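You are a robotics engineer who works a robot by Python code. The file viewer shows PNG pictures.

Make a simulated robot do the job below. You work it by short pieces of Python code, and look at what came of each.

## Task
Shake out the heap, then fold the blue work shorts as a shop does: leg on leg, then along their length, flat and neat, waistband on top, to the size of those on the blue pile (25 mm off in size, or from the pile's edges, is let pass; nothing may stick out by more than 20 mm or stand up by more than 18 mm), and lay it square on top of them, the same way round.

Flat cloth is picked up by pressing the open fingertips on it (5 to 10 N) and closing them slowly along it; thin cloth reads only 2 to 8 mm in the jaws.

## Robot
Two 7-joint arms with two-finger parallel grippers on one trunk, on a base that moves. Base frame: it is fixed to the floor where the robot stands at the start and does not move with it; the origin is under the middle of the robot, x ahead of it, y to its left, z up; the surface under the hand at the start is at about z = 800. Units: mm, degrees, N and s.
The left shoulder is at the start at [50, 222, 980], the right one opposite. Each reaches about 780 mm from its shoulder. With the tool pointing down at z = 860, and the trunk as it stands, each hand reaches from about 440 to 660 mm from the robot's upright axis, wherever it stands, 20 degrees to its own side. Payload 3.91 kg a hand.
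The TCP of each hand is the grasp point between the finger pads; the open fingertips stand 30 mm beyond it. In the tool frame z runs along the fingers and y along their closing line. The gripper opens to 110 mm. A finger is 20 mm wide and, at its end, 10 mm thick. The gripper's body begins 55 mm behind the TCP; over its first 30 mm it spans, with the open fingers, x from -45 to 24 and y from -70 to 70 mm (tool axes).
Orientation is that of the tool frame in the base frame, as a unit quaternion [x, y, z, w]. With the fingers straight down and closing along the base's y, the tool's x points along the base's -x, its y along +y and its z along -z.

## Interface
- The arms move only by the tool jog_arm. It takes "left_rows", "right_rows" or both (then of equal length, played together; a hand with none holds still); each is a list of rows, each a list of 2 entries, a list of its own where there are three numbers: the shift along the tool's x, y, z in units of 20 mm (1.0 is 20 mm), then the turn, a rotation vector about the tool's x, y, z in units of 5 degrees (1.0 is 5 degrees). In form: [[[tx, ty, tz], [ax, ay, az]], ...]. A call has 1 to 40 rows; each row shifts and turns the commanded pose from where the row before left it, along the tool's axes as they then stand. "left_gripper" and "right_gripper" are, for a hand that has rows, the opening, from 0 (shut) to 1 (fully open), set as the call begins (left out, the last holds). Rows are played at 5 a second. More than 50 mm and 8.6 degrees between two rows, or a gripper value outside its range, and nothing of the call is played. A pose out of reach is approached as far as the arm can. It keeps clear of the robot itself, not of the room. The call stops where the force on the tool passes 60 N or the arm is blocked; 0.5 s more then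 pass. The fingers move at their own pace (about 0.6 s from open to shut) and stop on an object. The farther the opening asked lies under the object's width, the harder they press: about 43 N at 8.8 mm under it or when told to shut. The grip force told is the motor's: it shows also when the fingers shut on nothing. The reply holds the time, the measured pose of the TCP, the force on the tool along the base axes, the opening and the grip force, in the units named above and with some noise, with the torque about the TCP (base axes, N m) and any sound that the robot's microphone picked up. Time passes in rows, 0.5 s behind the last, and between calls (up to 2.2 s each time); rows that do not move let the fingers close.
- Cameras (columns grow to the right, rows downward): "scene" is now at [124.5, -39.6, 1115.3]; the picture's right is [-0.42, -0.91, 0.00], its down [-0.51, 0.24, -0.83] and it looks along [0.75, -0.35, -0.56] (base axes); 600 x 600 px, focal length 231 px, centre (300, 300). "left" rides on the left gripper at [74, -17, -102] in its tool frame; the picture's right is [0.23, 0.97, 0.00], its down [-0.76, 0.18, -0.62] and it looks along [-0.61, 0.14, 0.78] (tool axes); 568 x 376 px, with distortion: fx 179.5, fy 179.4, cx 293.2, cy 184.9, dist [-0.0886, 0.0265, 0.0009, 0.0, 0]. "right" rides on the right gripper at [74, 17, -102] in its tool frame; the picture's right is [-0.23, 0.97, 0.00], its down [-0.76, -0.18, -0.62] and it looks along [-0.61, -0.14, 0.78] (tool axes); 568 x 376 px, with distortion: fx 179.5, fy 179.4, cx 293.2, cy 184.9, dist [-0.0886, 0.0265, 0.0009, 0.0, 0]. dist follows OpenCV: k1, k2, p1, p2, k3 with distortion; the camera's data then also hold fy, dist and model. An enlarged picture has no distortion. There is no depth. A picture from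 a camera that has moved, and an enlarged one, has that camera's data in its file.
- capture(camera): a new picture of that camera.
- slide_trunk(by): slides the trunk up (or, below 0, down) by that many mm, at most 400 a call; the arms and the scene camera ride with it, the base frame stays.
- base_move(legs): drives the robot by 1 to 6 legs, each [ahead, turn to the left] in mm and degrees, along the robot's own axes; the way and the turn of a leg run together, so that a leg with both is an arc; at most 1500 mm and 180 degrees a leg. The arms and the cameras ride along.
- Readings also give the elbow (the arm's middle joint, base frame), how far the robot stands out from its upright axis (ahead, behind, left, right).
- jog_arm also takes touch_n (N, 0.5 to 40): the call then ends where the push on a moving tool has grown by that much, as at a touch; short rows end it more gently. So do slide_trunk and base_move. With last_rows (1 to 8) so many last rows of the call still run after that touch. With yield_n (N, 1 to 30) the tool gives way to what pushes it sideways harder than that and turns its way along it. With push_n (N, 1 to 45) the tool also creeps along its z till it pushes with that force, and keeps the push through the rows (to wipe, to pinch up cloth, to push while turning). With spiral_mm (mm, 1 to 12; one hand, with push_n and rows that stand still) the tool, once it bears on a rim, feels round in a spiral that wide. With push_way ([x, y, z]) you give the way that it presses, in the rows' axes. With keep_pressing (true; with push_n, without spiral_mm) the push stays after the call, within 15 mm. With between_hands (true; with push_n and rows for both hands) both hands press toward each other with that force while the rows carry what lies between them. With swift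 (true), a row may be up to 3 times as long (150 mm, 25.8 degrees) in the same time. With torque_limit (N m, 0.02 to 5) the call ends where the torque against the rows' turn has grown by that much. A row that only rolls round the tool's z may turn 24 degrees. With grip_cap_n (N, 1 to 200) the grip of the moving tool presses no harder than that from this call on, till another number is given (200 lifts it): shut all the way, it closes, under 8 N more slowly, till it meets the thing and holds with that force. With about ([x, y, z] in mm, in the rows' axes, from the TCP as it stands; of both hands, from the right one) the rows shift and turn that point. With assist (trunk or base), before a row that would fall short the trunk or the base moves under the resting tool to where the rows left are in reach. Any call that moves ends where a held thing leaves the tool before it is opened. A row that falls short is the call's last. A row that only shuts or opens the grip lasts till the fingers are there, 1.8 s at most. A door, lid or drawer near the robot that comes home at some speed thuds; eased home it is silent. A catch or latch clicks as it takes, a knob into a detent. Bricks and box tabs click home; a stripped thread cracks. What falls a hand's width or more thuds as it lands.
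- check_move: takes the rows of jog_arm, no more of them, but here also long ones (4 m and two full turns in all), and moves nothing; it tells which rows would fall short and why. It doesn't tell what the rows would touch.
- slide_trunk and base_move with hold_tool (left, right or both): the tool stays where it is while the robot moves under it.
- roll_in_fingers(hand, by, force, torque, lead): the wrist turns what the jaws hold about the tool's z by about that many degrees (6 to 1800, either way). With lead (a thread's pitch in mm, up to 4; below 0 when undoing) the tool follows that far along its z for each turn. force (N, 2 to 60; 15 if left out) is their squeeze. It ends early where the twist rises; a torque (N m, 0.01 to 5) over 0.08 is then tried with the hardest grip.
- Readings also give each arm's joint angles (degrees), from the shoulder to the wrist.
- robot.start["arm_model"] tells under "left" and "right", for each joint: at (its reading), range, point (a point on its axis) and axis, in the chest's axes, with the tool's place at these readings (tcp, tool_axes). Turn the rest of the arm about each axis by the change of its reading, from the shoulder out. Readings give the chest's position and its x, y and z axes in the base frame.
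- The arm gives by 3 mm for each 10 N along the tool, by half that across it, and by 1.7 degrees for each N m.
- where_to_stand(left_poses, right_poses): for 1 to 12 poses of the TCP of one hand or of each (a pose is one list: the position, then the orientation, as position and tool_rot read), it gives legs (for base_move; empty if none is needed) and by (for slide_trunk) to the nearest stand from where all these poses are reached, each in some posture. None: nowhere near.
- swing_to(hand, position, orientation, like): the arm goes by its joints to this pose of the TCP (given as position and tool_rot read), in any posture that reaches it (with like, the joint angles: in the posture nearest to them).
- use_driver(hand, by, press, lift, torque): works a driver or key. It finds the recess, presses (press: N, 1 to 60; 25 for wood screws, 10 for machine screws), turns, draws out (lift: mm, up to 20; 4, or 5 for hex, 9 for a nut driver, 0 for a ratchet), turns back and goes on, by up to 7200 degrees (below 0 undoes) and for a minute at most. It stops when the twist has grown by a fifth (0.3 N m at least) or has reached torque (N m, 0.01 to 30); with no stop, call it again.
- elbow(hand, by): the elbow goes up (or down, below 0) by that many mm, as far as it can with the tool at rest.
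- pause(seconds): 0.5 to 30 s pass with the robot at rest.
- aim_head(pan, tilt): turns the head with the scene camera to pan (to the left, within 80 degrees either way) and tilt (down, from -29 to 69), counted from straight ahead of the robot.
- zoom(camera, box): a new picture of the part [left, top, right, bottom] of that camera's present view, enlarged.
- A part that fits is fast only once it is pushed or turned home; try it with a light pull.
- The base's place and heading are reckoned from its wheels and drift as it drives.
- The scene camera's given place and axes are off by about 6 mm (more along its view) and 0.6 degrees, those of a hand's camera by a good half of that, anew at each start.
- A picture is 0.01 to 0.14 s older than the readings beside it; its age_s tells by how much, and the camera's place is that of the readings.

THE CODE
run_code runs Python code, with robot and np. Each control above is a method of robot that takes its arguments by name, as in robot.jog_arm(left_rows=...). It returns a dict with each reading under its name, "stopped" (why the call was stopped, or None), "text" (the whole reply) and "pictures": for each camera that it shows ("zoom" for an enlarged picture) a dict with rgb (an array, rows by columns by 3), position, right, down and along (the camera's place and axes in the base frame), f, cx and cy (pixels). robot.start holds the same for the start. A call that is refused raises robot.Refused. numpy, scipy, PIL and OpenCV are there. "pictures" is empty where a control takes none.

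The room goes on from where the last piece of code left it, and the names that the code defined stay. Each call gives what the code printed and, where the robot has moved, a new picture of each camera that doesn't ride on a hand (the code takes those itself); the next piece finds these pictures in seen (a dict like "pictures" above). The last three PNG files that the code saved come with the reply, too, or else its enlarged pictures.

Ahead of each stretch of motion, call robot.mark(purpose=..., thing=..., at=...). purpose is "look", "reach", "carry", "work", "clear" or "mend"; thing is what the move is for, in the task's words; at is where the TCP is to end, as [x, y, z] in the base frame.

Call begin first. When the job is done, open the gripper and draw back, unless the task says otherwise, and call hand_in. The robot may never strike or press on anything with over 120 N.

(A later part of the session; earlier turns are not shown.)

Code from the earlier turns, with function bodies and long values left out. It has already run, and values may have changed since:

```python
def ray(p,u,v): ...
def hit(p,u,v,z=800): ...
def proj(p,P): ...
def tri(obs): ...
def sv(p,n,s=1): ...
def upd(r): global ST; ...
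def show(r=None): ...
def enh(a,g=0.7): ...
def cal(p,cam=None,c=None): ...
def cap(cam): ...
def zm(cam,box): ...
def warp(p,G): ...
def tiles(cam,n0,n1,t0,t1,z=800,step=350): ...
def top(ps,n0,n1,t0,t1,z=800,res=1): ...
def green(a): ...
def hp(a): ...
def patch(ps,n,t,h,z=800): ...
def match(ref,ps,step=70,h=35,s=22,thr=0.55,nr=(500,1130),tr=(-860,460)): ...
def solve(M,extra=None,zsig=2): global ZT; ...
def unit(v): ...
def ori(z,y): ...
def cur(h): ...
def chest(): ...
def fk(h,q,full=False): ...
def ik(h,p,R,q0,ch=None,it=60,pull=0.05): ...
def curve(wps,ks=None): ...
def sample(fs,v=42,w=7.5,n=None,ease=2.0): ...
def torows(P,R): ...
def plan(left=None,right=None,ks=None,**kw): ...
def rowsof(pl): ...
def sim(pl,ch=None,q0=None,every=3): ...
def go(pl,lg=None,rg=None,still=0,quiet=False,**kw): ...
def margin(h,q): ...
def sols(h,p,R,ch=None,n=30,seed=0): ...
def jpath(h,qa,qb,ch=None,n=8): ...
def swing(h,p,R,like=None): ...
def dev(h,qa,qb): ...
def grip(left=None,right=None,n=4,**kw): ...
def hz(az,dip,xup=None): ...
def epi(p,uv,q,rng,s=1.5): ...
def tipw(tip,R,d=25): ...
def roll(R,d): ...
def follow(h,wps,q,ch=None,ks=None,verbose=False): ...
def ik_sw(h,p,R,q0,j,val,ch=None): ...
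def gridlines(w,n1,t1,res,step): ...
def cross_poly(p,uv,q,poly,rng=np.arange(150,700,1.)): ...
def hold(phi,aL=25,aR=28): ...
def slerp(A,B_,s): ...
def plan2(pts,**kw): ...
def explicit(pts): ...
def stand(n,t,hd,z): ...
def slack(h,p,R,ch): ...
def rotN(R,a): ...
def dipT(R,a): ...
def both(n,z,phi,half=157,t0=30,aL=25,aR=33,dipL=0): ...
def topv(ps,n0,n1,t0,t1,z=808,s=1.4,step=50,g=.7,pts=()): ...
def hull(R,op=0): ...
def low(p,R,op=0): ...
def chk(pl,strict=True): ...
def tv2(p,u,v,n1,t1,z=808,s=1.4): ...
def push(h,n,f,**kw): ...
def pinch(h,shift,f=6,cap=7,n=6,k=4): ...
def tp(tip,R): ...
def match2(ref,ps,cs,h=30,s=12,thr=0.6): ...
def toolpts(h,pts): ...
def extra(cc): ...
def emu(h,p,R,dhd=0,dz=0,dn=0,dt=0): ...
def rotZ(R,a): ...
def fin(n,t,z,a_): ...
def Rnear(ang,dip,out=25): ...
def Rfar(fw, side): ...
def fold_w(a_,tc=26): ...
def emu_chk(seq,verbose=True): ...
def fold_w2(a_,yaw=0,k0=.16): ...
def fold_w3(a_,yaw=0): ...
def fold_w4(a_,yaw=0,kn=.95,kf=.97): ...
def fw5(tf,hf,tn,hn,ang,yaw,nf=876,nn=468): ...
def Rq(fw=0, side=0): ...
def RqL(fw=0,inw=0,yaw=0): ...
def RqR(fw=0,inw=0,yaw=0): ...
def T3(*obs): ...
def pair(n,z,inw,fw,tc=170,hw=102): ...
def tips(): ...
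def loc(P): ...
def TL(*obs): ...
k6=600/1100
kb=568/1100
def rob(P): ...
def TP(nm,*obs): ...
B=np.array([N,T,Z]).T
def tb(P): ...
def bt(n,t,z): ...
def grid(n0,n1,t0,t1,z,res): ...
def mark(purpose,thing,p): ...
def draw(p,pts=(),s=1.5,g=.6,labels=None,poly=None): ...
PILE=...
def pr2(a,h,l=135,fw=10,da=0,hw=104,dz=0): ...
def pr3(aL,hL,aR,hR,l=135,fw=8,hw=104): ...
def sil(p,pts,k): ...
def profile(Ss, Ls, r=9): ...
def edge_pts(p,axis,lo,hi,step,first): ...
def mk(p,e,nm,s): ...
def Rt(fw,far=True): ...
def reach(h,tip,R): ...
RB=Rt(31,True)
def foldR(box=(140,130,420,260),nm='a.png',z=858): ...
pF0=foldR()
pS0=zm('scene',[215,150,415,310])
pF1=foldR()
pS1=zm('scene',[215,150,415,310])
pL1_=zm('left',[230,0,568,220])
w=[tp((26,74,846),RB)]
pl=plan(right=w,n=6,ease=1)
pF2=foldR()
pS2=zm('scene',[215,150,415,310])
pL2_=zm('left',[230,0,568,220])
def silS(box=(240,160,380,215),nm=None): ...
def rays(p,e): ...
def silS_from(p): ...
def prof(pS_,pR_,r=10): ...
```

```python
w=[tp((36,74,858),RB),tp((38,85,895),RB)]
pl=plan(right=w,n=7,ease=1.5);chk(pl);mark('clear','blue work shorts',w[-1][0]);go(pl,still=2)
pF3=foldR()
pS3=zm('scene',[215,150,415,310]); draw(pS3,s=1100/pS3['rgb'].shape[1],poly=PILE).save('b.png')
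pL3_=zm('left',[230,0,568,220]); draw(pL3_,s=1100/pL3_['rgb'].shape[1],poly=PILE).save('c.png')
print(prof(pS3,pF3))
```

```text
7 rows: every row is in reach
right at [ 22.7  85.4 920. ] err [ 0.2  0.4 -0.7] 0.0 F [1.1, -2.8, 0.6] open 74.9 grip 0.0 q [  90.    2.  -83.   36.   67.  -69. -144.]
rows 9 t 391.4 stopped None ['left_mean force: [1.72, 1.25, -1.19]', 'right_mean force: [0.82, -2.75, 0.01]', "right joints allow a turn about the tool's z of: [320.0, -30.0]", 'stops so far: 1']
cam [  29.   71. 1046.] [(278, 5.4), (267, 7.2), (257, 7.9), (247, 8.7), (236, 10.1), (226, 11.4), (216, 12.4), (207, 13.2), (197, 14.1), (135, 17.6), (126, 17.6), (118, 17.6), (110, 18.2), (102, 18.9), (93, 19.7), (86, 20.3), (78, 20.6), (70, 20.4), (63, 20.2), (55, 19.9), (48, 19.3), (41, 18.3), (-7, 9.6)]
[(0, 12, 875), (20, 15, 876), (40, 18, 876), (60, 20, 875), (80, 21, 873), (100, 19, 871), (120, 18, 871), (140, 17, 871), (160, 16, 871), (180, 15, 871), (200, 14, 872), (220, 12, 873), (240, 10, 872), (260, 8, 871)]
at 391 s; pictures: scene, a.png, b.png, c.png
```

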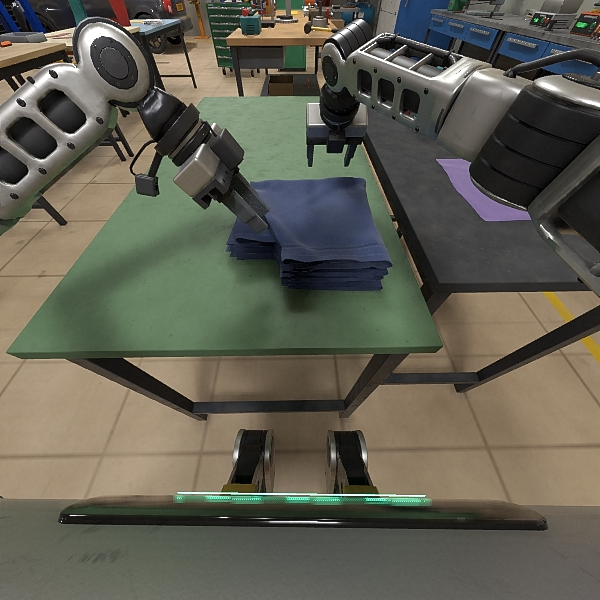

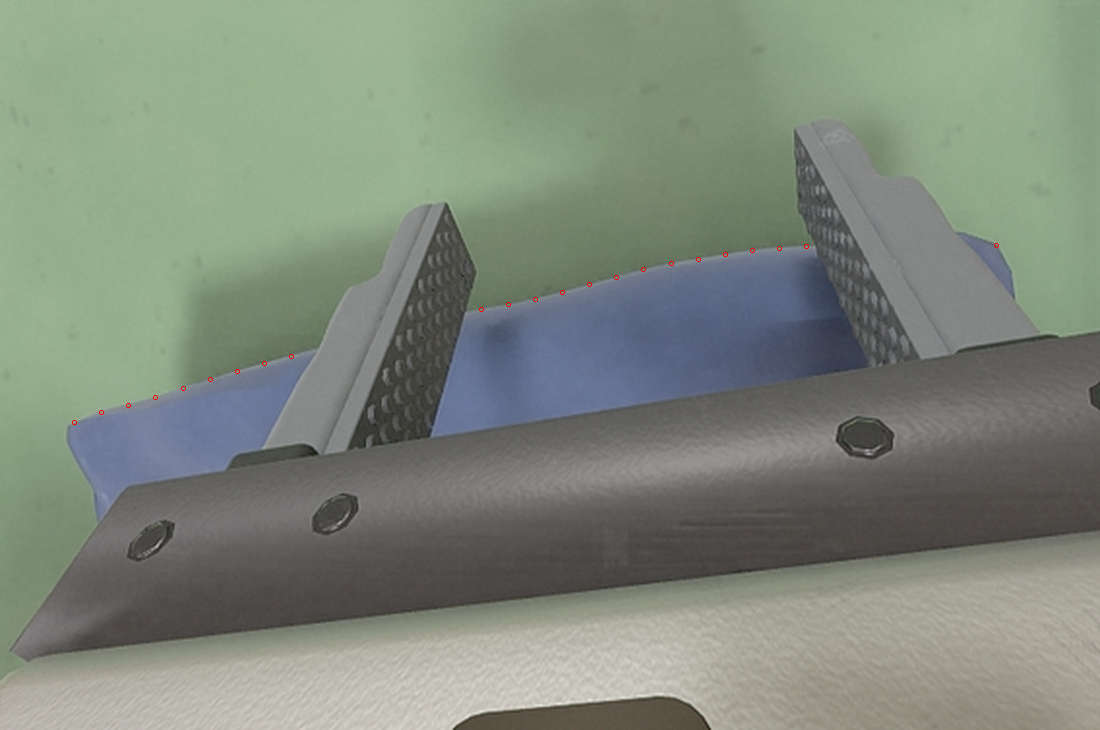

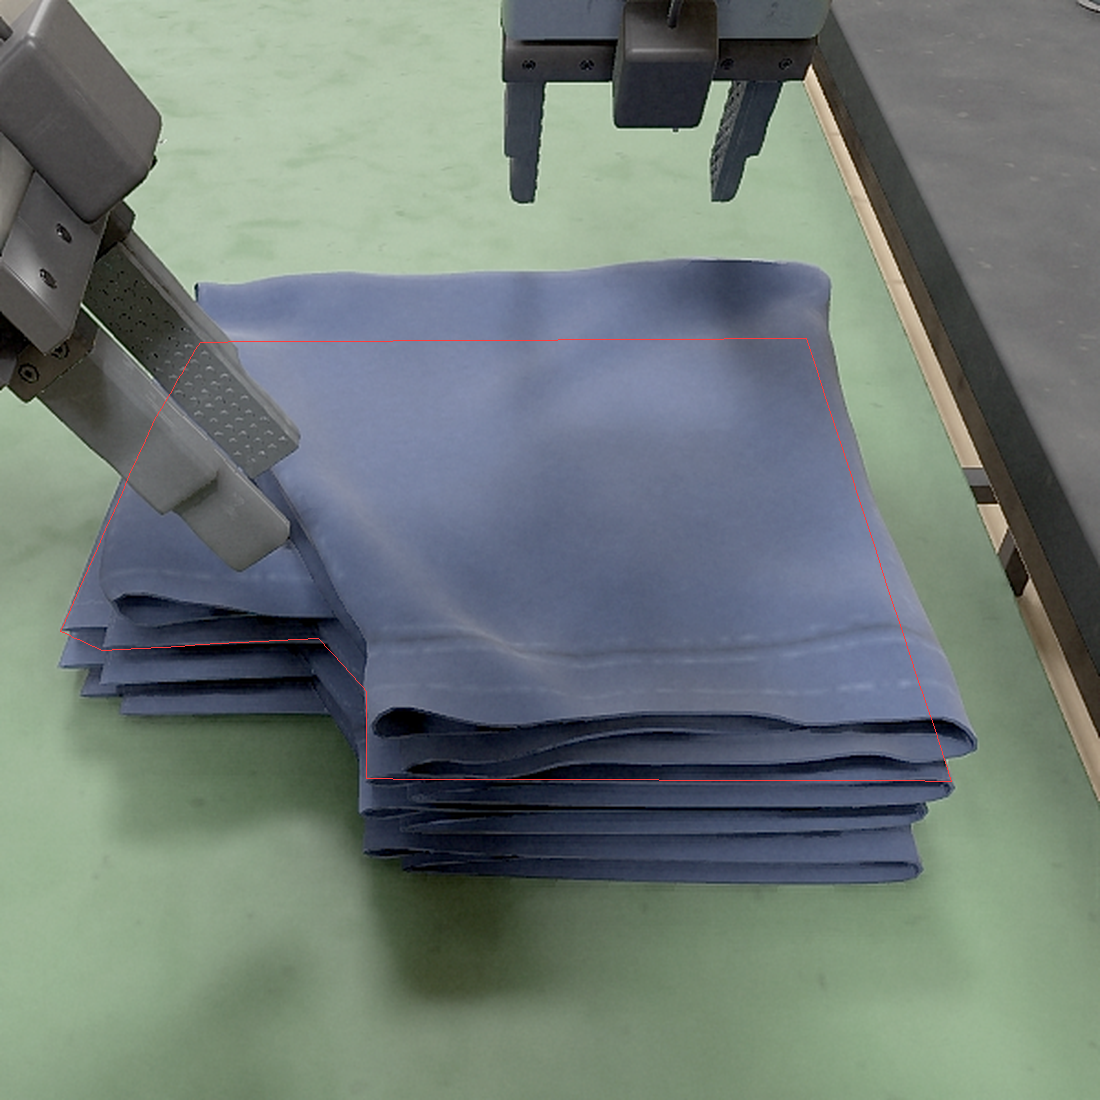

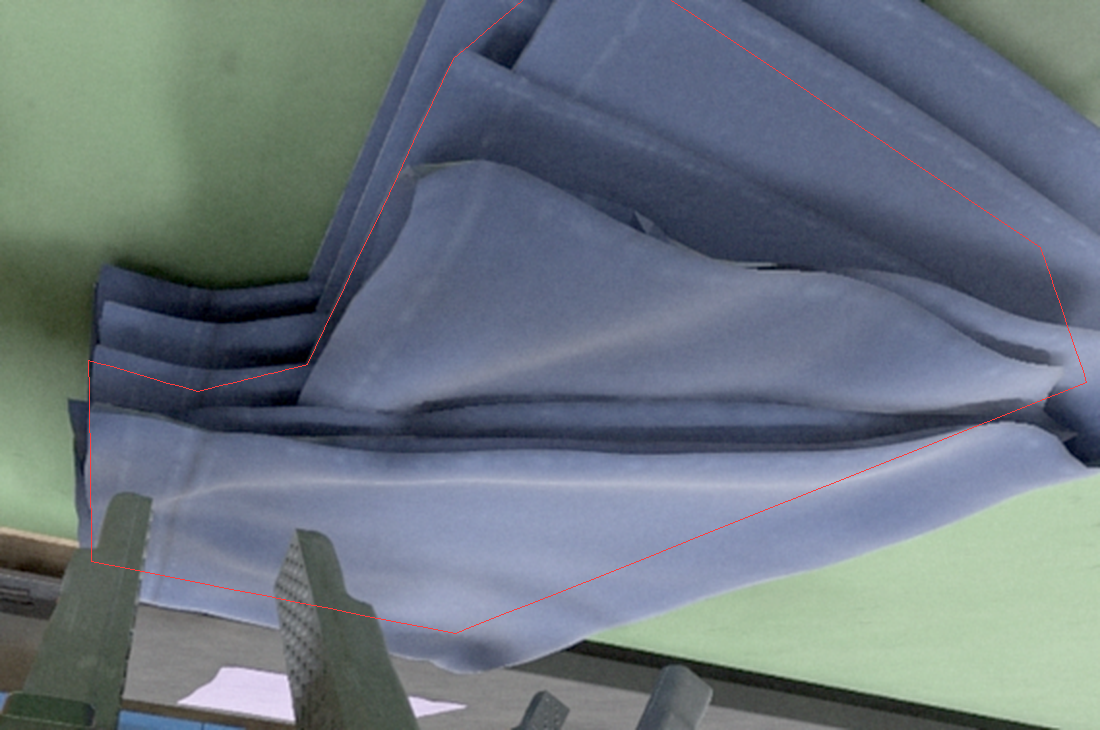

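```python
pA=zm('left',[235,95,345,200]); draw(pA,s=1100/pA['rgb'].shape[1],poly=PILE).save('a.png')
pB=zm('left',[330,115,568,225]); draw(pB,s=1100/pB['rgb'].shape[1],poly=PILE).save('b.png')
pW=zm('scene',[272,228,398,300]); draw(pW,s=1100/pW['rgb'].shape[1]).save('c.png')
print(pA['rgb'].shape,pB['rgb'].shape,pW['rgb'].shape)
```

```text
(377, 568, 3) (377, 568, 3) (600, 600, 3)
at 391 s; pictures: a.png, b.png, c.png
```

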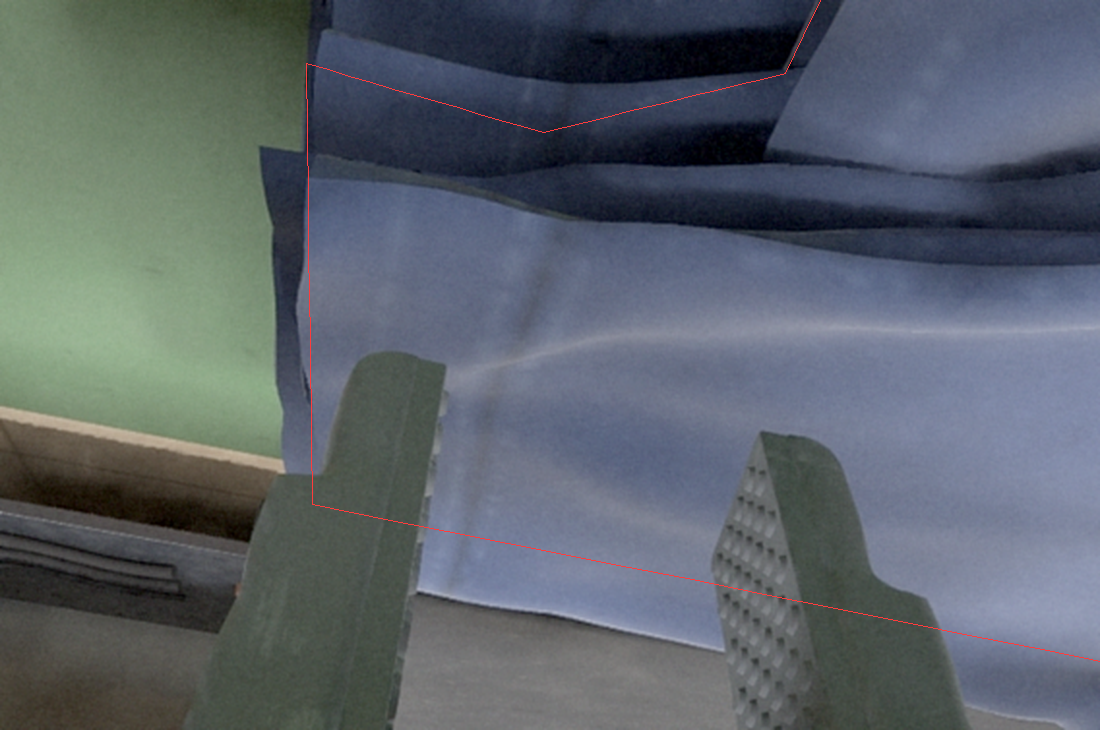

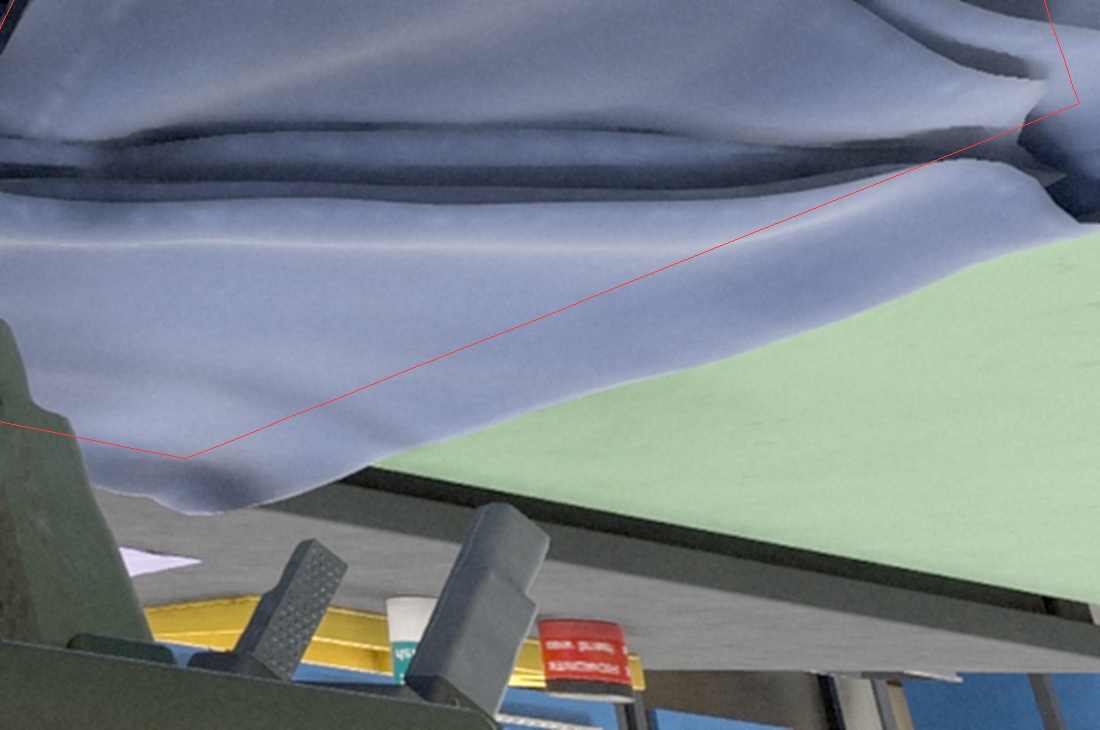

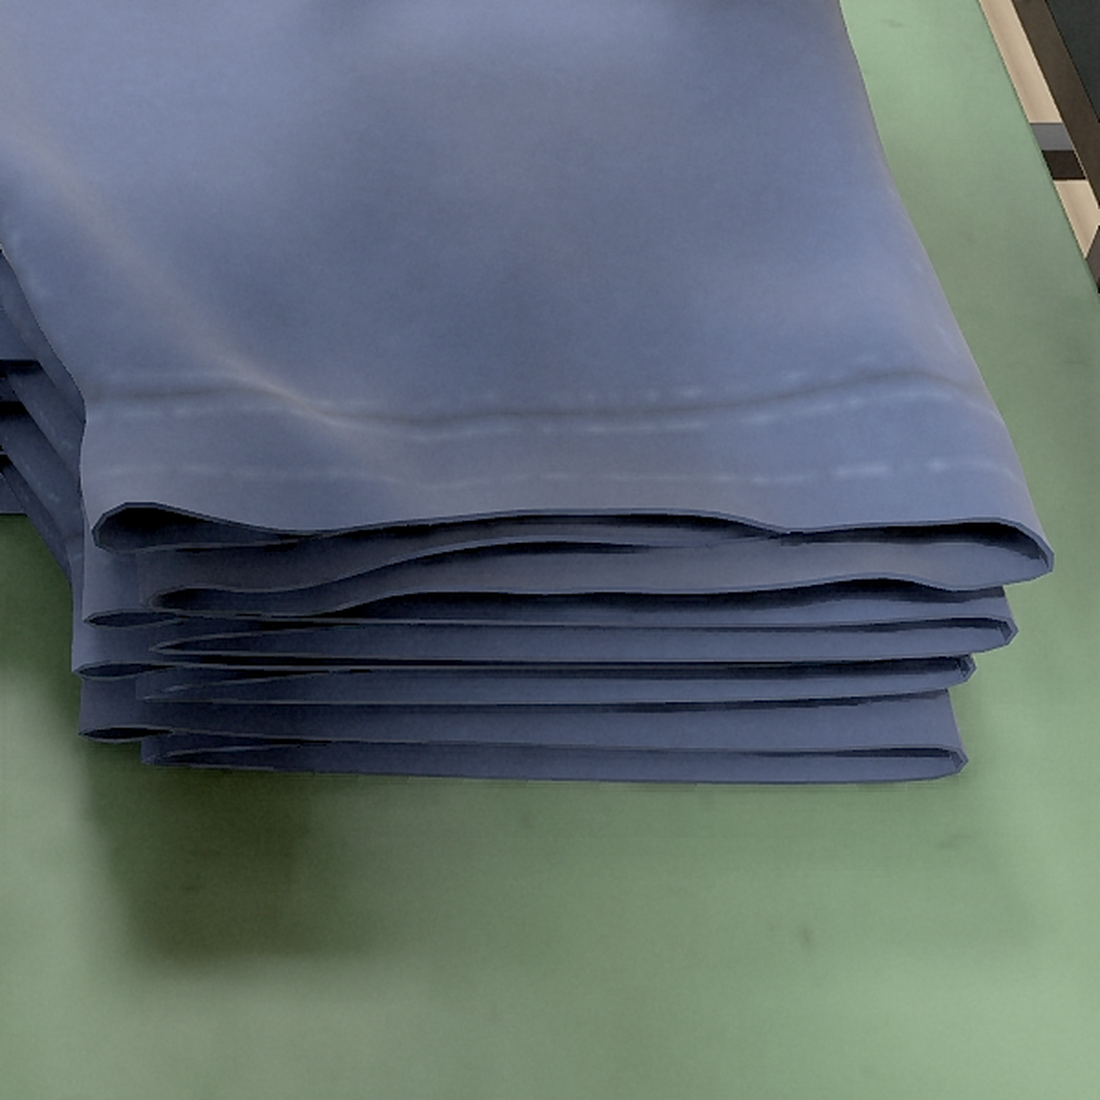

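```python
def at(p,u,v,k,**kw):
    o=tb(p['position']);d=B.T@ray(p,u*k-.5,v*k-.5)
    (n,x),=kw.items();i='alz'.index(n);return (o+d*(x-o[i])/d[i]).round(1)
print('lower waist left corner',T3((pA,260*kb,147*kb),(pW,150*k6,604*k6)))
print('upper waist left corner',T3((pA,313*kb,168*kb),(pW,93*k6,530*k6)))
print('pile waist left corner',T3((pA,322*kb,30*kb),(pW,84*k6,620*k6)))
print('lower edge',[at(pA,u,v,kb,z=851) for u,v in((260,147),(272,227),(275,300),(277,385),(282,450))])
print('upper edge',[at(pA,u,v,kb,z=862) for u,v in((311,180),(304,250),(297,310),(304,370),(312,400))])
print('fold sil a=5',[at(pB,u,v,kb,a=5) for u,v in((200,515),(250,507),(300,494),(370,467),(450,438),(600,388))])
print('fold sil l=0',[at(pB,u,v,kb,l=3) for u,v in((100,489),(155,497),(185,512),(200,515))])
print('right edge top',[at(pA,u,v,kb,l=8) for u,v in((420,593),(480,606),(550,614),(640,634),(720,651),(980,710),(1060,722))])
```

```text
lower waist left corner (array([-269.,  175.,  850.]), array([1.1, 1.1]))
upper waist left corner (array([-258.,  186.,  860.]), array([1.3, 1.3]))
pile waist left corner (array([-261.,  189.,  837.]), array([1.2, 1.2]))
lower edge [array([-269. ,  177.5,  851. ]), array([-268.1,  155.7,  851. ]), array([-268.7,  130.7,  851. ]), array([-269.9,   93.5,  851. ]), array([-270.2,   57.3,  851. ])]
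upper edge [array([-258.6,  187.7,  862. ]), array([-260.1,  168.3,  862. ]), array([-261.8,  148.2,  862. ]), array([-261. ,  125.3,  862. ]), array([-259.6,  112.5,  862. ])]
fold sil a=5 [array([  5. ,   3.2, 873.9]), array([  5. ,  39.7, 876.7]), array([  5. ,  70.4, 876.9]), array([  5. , 106.1, 873.7]), array([  5. , 138.9, 871.4]), array([  5. , 185.1, 869.4])]
fold sil l=0 [array([-49.2,   3. , 869.7]), array([-19.6,   3. , 868.8]), array([ -3.1,   3. , 873.7]), array([  5.1,   3. , 873.9])]
right edge top [array([-228.8,    8. ,  866.3]), array([-210.8,    8. ,  866.9]), array([-189.8,    8. ,  865.5]), array([-161.8,    8. ,  866.6]), array([-136.4,    8. ,  867.4]), array([-50.7,   8. , 871.2]), array([-23.2,   8. , 870.5])]
at 391 s; pictures: none, as the robot has not moved
```

```python
w=[tp((43,70,872),RB),tp((41,68,856),RB)]
pl=plan(right=w,n=5,ease=1.5);chk(pl)
mark('reach','blue work shorts',w[-1][0]);go(pl,rg=40/110)
w=[tp((25,68,838),RB)]
pl=plan(right=w,n=9,ease=1);chk(pl);mark('work','blue work shorts',w[-1][0]);go(pl,still=2,touch_n=9)
pF4=foldR()
pS4=zm('scene',[215,150,415,310]); draw(pS4,s=1100/pS4['rgb'].shape[1],poly=PILE).save('b.png')
pB4=zm('left',[330,115,568,225]); draw(pB4,s=1100/pB4['rgb'].shape[1],poly=PILE).save('c.png')
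print(tips());print(prof(pS4,pF4))
```

```text
5 rows: every row is in reach
right at [ 26.   67.4 881.8] err [ 0.5 -0.6  0.1] 0.3 F [-0.9, -2.8, 0.4] open 40.0 grip 0.1 q [  86.    4.  -84.   38.   66.  -65. -144.]
rows 5 t 392.7 stopped None ["right joints allow a turn about the tool's z of: [330.0, -30.0]", 'stops so far: 1']
9 rows: every row is in reach
right at [ 13.6  68.3 869.9] err [4.1 0.3 6.2] 0.5 F [2.2, 2.4, 2.7] open 40.0 grip 0.0 q [  85.    8.  -84.   46.   63.  -65. -139.]
rows 11 t 395.1 stopped stopped in row 9 (right hand): the force on the tool changed by as much as was asked; the commanded pose now lies on the row's line, as far along as the tool got ["right joints allow a turn about the tool's z of: [330.0, -30.0]", 'stops so far: 1', "stopped in row 9 (right hand): the force on the tool changed by as much as was asked; the commanded pose now lies on the row's line, as far along as the tool got"]
cam [ 19.  54. 996.] [(218, 12.2), (211, 12.9), (203, 13.6), (195, 14.3), (187, 14.7), (180, 15.0), (173, 15.2), (166, 15.5), (159, 15.9), (152, 16.4), (145, 16.7), (138, 17.1), (131, 17.5), (125, 17.6), (118, 17.4), (82, 13.8), (76, 14.4), (70, 15.1), (65, 15.2), (59, 14.5), (54, 13.5), (48, 12.0), (27, 14.0), (21, 15.0), (16, 15.3), (11, 14.7), (6, 13.8), (1, 12.5), (-3, 10.7), (-8, 6.1)]
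[array([-215.54699494,  215.17861389,  913.81203481]), array([ 29.28393014,  68.44949497, 844.3203322 ])]
[(0, 12, 873), (20, 15, 870), (80, 14, 870), (100, 15, 867), (120, 18, 867), (140, 17, 869), (160, 16, 869), (180, 15, 870), (200, 14, 872), (220, 12, 873), (240, 12, 871), (260, 12, 869)]
at 395 s; pictures: scene, a.png, b.png, c.png
```

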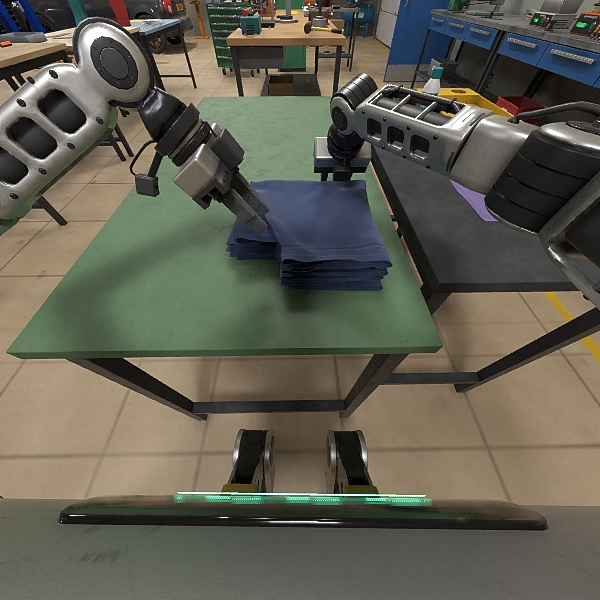

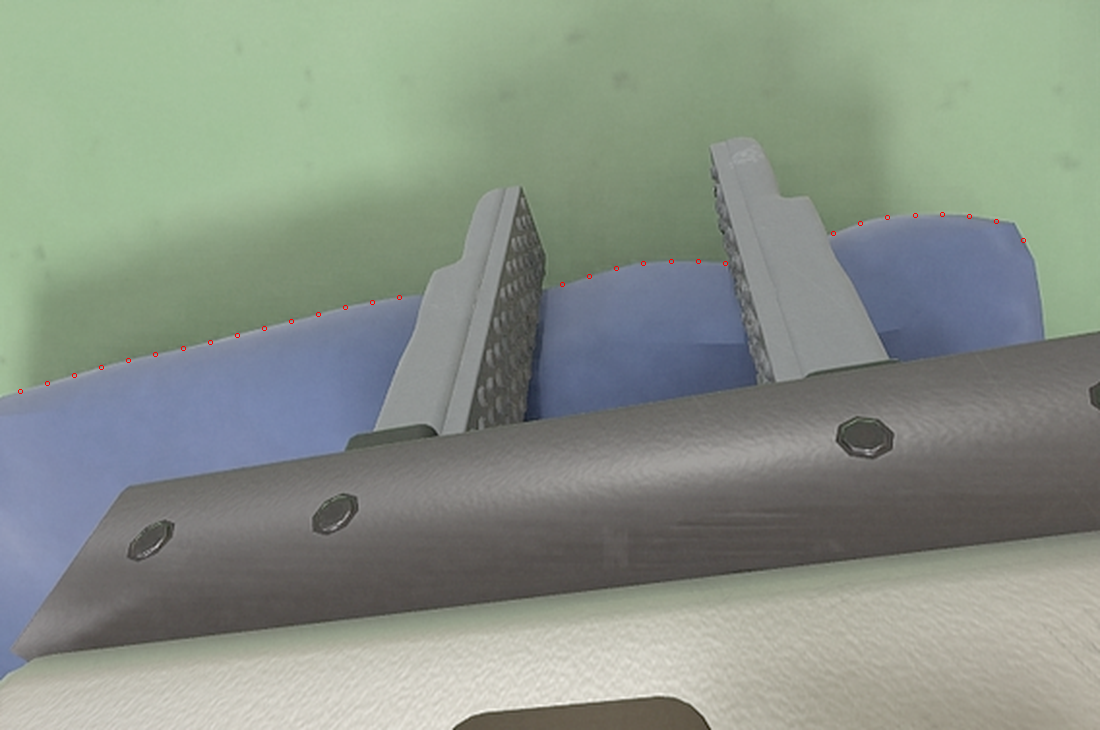

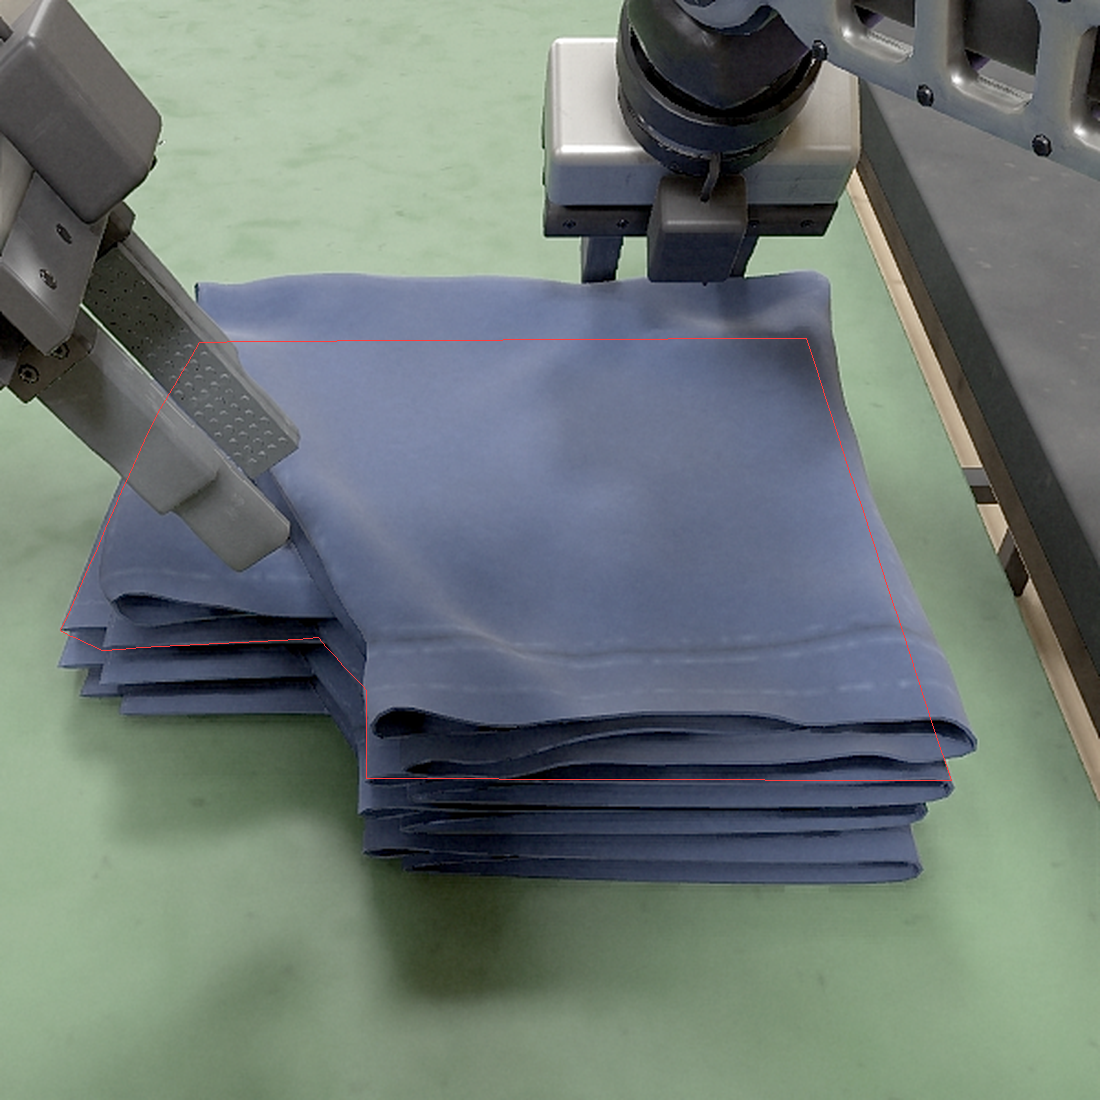

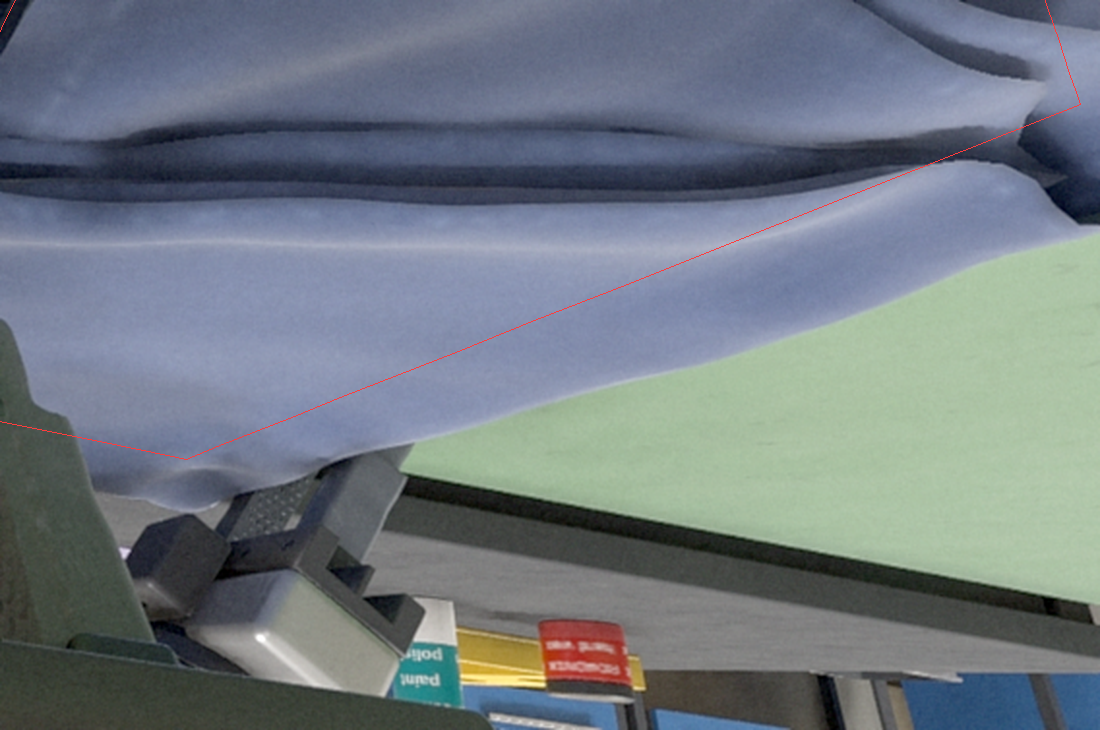

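```python
t0=tips()[1]
w=[tp(t0+[-2,0,-1.5],RB)]
pl=plan(right=w,n=2,ease=.1);mark('work','blue work shorts',w[-1][0]);go(pl,still=3)
w=[tp((41,68,843),RB),tp((43,72,866),RB),tp((38,85,895),RB)]
pl=plan(right=w,n=9,ease=1.5,ks=[0,.4,.7,1]);chk(pl);mark('clear','blue work shorts',w[-1][0]);go(pl,rg=75/110,still=1)
pF5=foldR()
pS5=zm('scene',[215,150,415,310]); draw(pS5,s=1100/pS5['rgb'].shape[1],poly=PILE).save('b.png')
pB5=zm('left',[330,115,568,225]); draw(pB5,s=1100/pB5['rgb'].shape[1],poly=PILE).save('c.png')
print(prof(pS5,pF5))
```

```text
right at [ 13.3  68.2 869.2] err [ 1.5 -0.2  0.7] 0.2 F [2.9, 5.9, 5.2] open 40.0 grip 0.0 q [  85.    8.  -84.   46.   63.  -65. -139.]
rows 5 t 396.2 stopped None ['left_mean force: [2.98, 1.28, -0.47]', 'right_mean force: [3.12, 5.41, 5.41]', "right joints allow a turn about the tool's z of: [340.0, -30.0]", 'stops so far: 1']
9 rows: every row is in reach
right at [ 21.8  85.  919. ] err [-0.8  0.  -1.7] 0.5 F [0.9, 0.8, 0.0] open 74.9 grip 0.0 q [  90.    2.  -81.   36.   66.  -70. -144.]
rows 10 t 398.4 stopped None ["right joints allow a turn about the tool's z of: [320.0, -30.0]", 'stops so far: 1']
cam [  29.   71. 1045.] [(276, 5.6), (266, 7.3), (255, 8.0), (245, 8.9), (235, 10.2), (225, 11.4), (215, 12.4), (205, 13.2), (196, 13.9), (134, 17.3), (126, 17.0), (117, 17.2), (109, 17.6), (101, 17.5), (93, 17.8), (85, 18.1), (78, 18.6), (70, 18.8), (62, 18.9), (55, 18.7), (48, 18.3), (41, 17.5), (-1, 13.9), (-7, 8.4)]
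[(0, 14, 871), (20, 16, 873), (40, 17, 873), (60, 19, 872), (80, 18, 871), (100, 18, 869), (120, 17, 870), (140, 17, 871), (160, 16, 871), (180, 15, 871), (200, 14, 872), (220, 12, 873), (240, 10, 872), (260, 8, 871)]
at 398 s; pictures: scene, a.png, b.png, c.png
```

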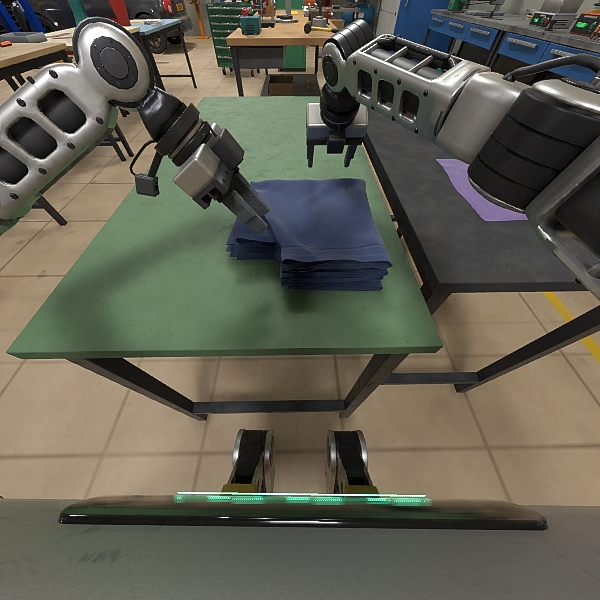

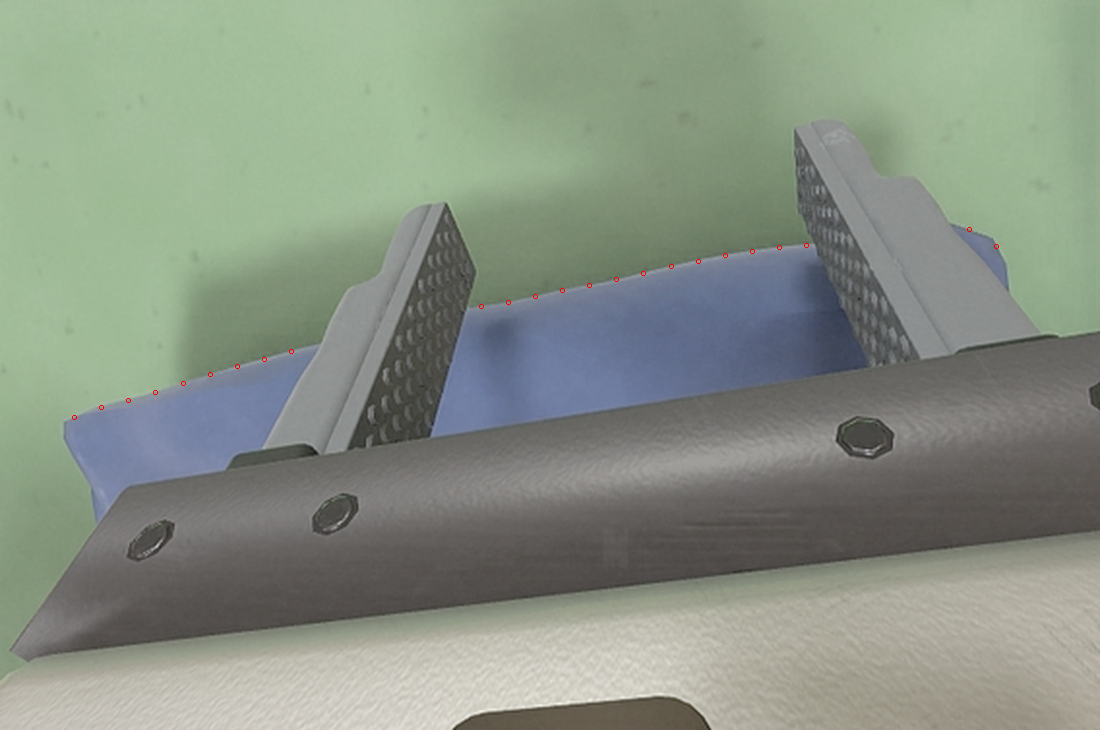

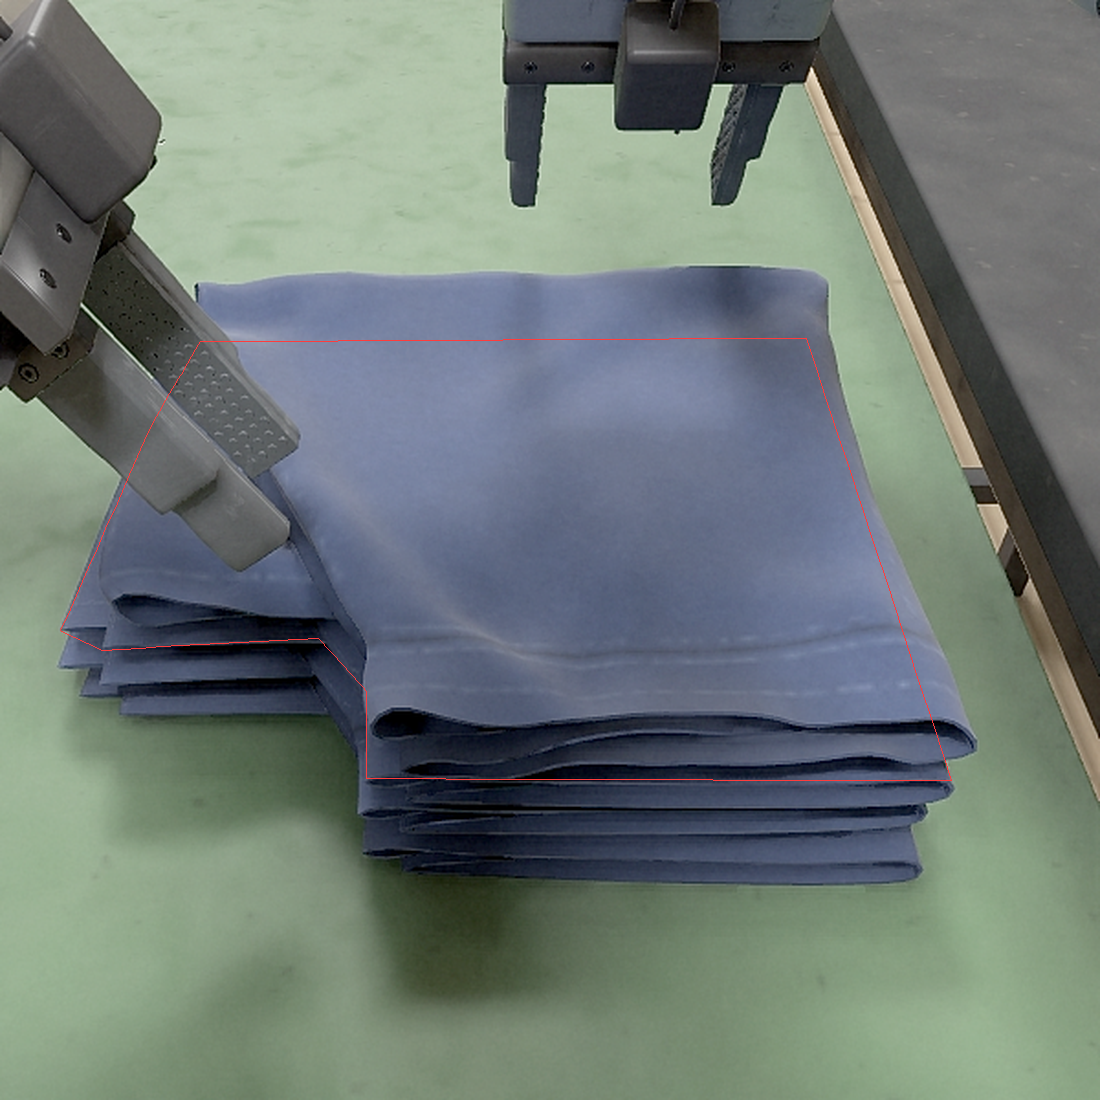

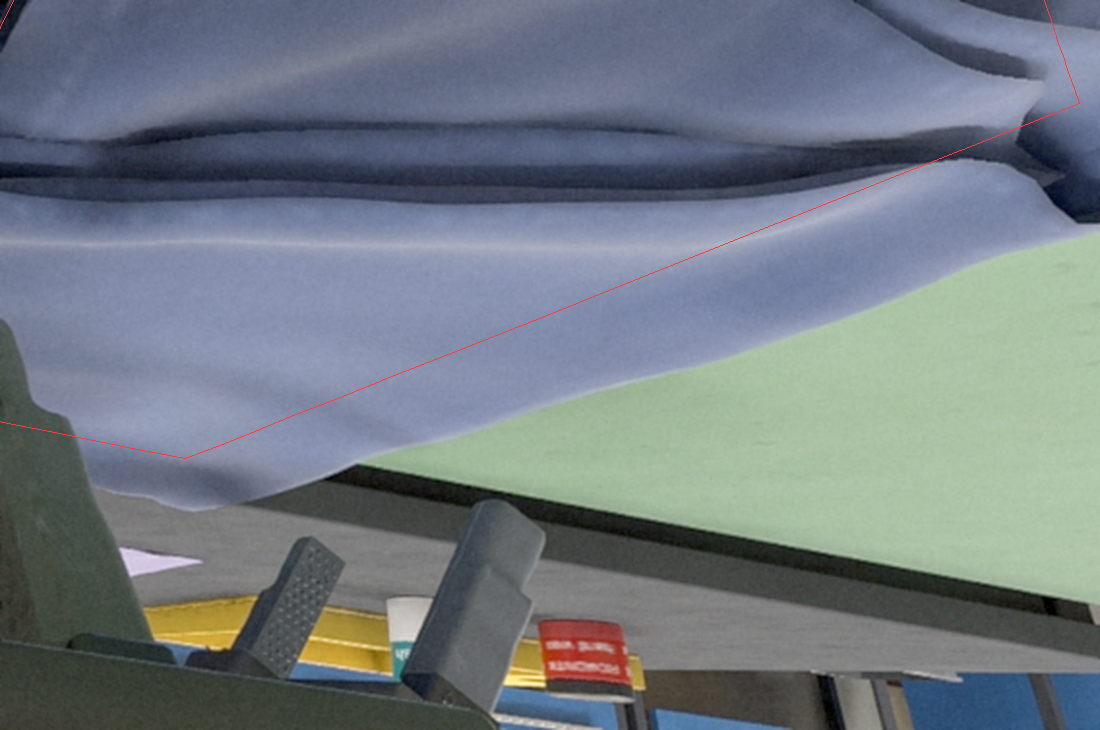

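```python
w=[tp((41,96,872),RB),tp((39,98,854),RB)]
pl=plan(right=w,n=5,ease=1.5);chk(pl)
mark('reach','blue work shorts',w[-1][0]);go(pl,rg=60/110)
w=[tp((24,98,851),RB),tp((21,98,846),RB),tp((22,98,840),RB)]
pl=plan(right=w,n=10,ease=1,ks=[0,.55,.8,1]);chk(pl);mark('work','blue work shorts',w[-1][0]);go(pl,still=2,touch_n=10)
pF6=foldR()
pS6=zm('scene',[215,150,415,310]); draw(pS6,s=1100/pS6['rgb'].shape[1],poly=PILE).save('b.png')
pB6=zm('left',[330,115,568,225]); draw(pB6,s=1100/pB6['rgb'].shape[1],poly=PILE).save('c.png')
print(tips());print(prof(pS6,pF6))
```

```text
5 rows: every row is in reach
right at [ 23.5  98.  879.2] err [-0.  -0.  -0.5] 0.6 F [1.3, 0.3, 1.1] open 60.2 grip 0.0 q [  86.   -2.  -82.   33.   63.  -65. -143.]
rows 5 t 399.7 stopped None ["right joints allow a turn about the tool's z of: [320.0, -30.0]", 'stops so far: 1']
10 rows: every row is in reach
right at [  6.3  98.3 867.4] err [-0.3  0.3  1.7] 0.2 F [-0.9, 1.4, 3.5] open 59.8 grip 0.1 q [  84.    4.  -83.   45.   61.  -66. -136.]
rows 12 t 402.3 stopped None ['left_mean force: [2.48, -0.75, -0.68]', 'right_mean force: [-0.94, 1.81, 3.29]', "right joints allow a turn about the tool's z of: [330.0, -30.0]", 'stops so far: 1']
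cam [ 12.  84. 993.] [(243, 8.8), (236, 9.6), (228, 10.3), (221, 10.7), (213, 10.9), (206, 11.0), (199, 11.2), (192, 11.3), (185, 11.3), (179, 11.2), (172, 11.3), (166, 11.6), (159, 11.3), (123, 9.1), (116, 11.3), (110, 13.3), (104, 14.4), (98, 14.5), (93, 14.0), (88, 13.1), (82, 12.0), (77, 11.0), (72, 10.4), (46, 11.9), (41, 12.9), (36, 14.3), (31, 15.6), (26, 16.8), (21, 17.1), (16, 16.6), (12, 16.1)]
[array([-215.53455358,  215.27920729,  913.9048832 ]), array([ 21.81834623,  98.40114043, 841.73737905])]
[(0, 16, 869), (20, 17, 870), (40, 13, 867), (120, 10, 867), (140, 10, 867), (160, 11, 868), (180, 11, 870), (200, 11, 873), (220, 11, 873), (240, 9, 872), (260, 9, 872)]
at 402 s; pictures: scene, a.png, b.png, c.png
```

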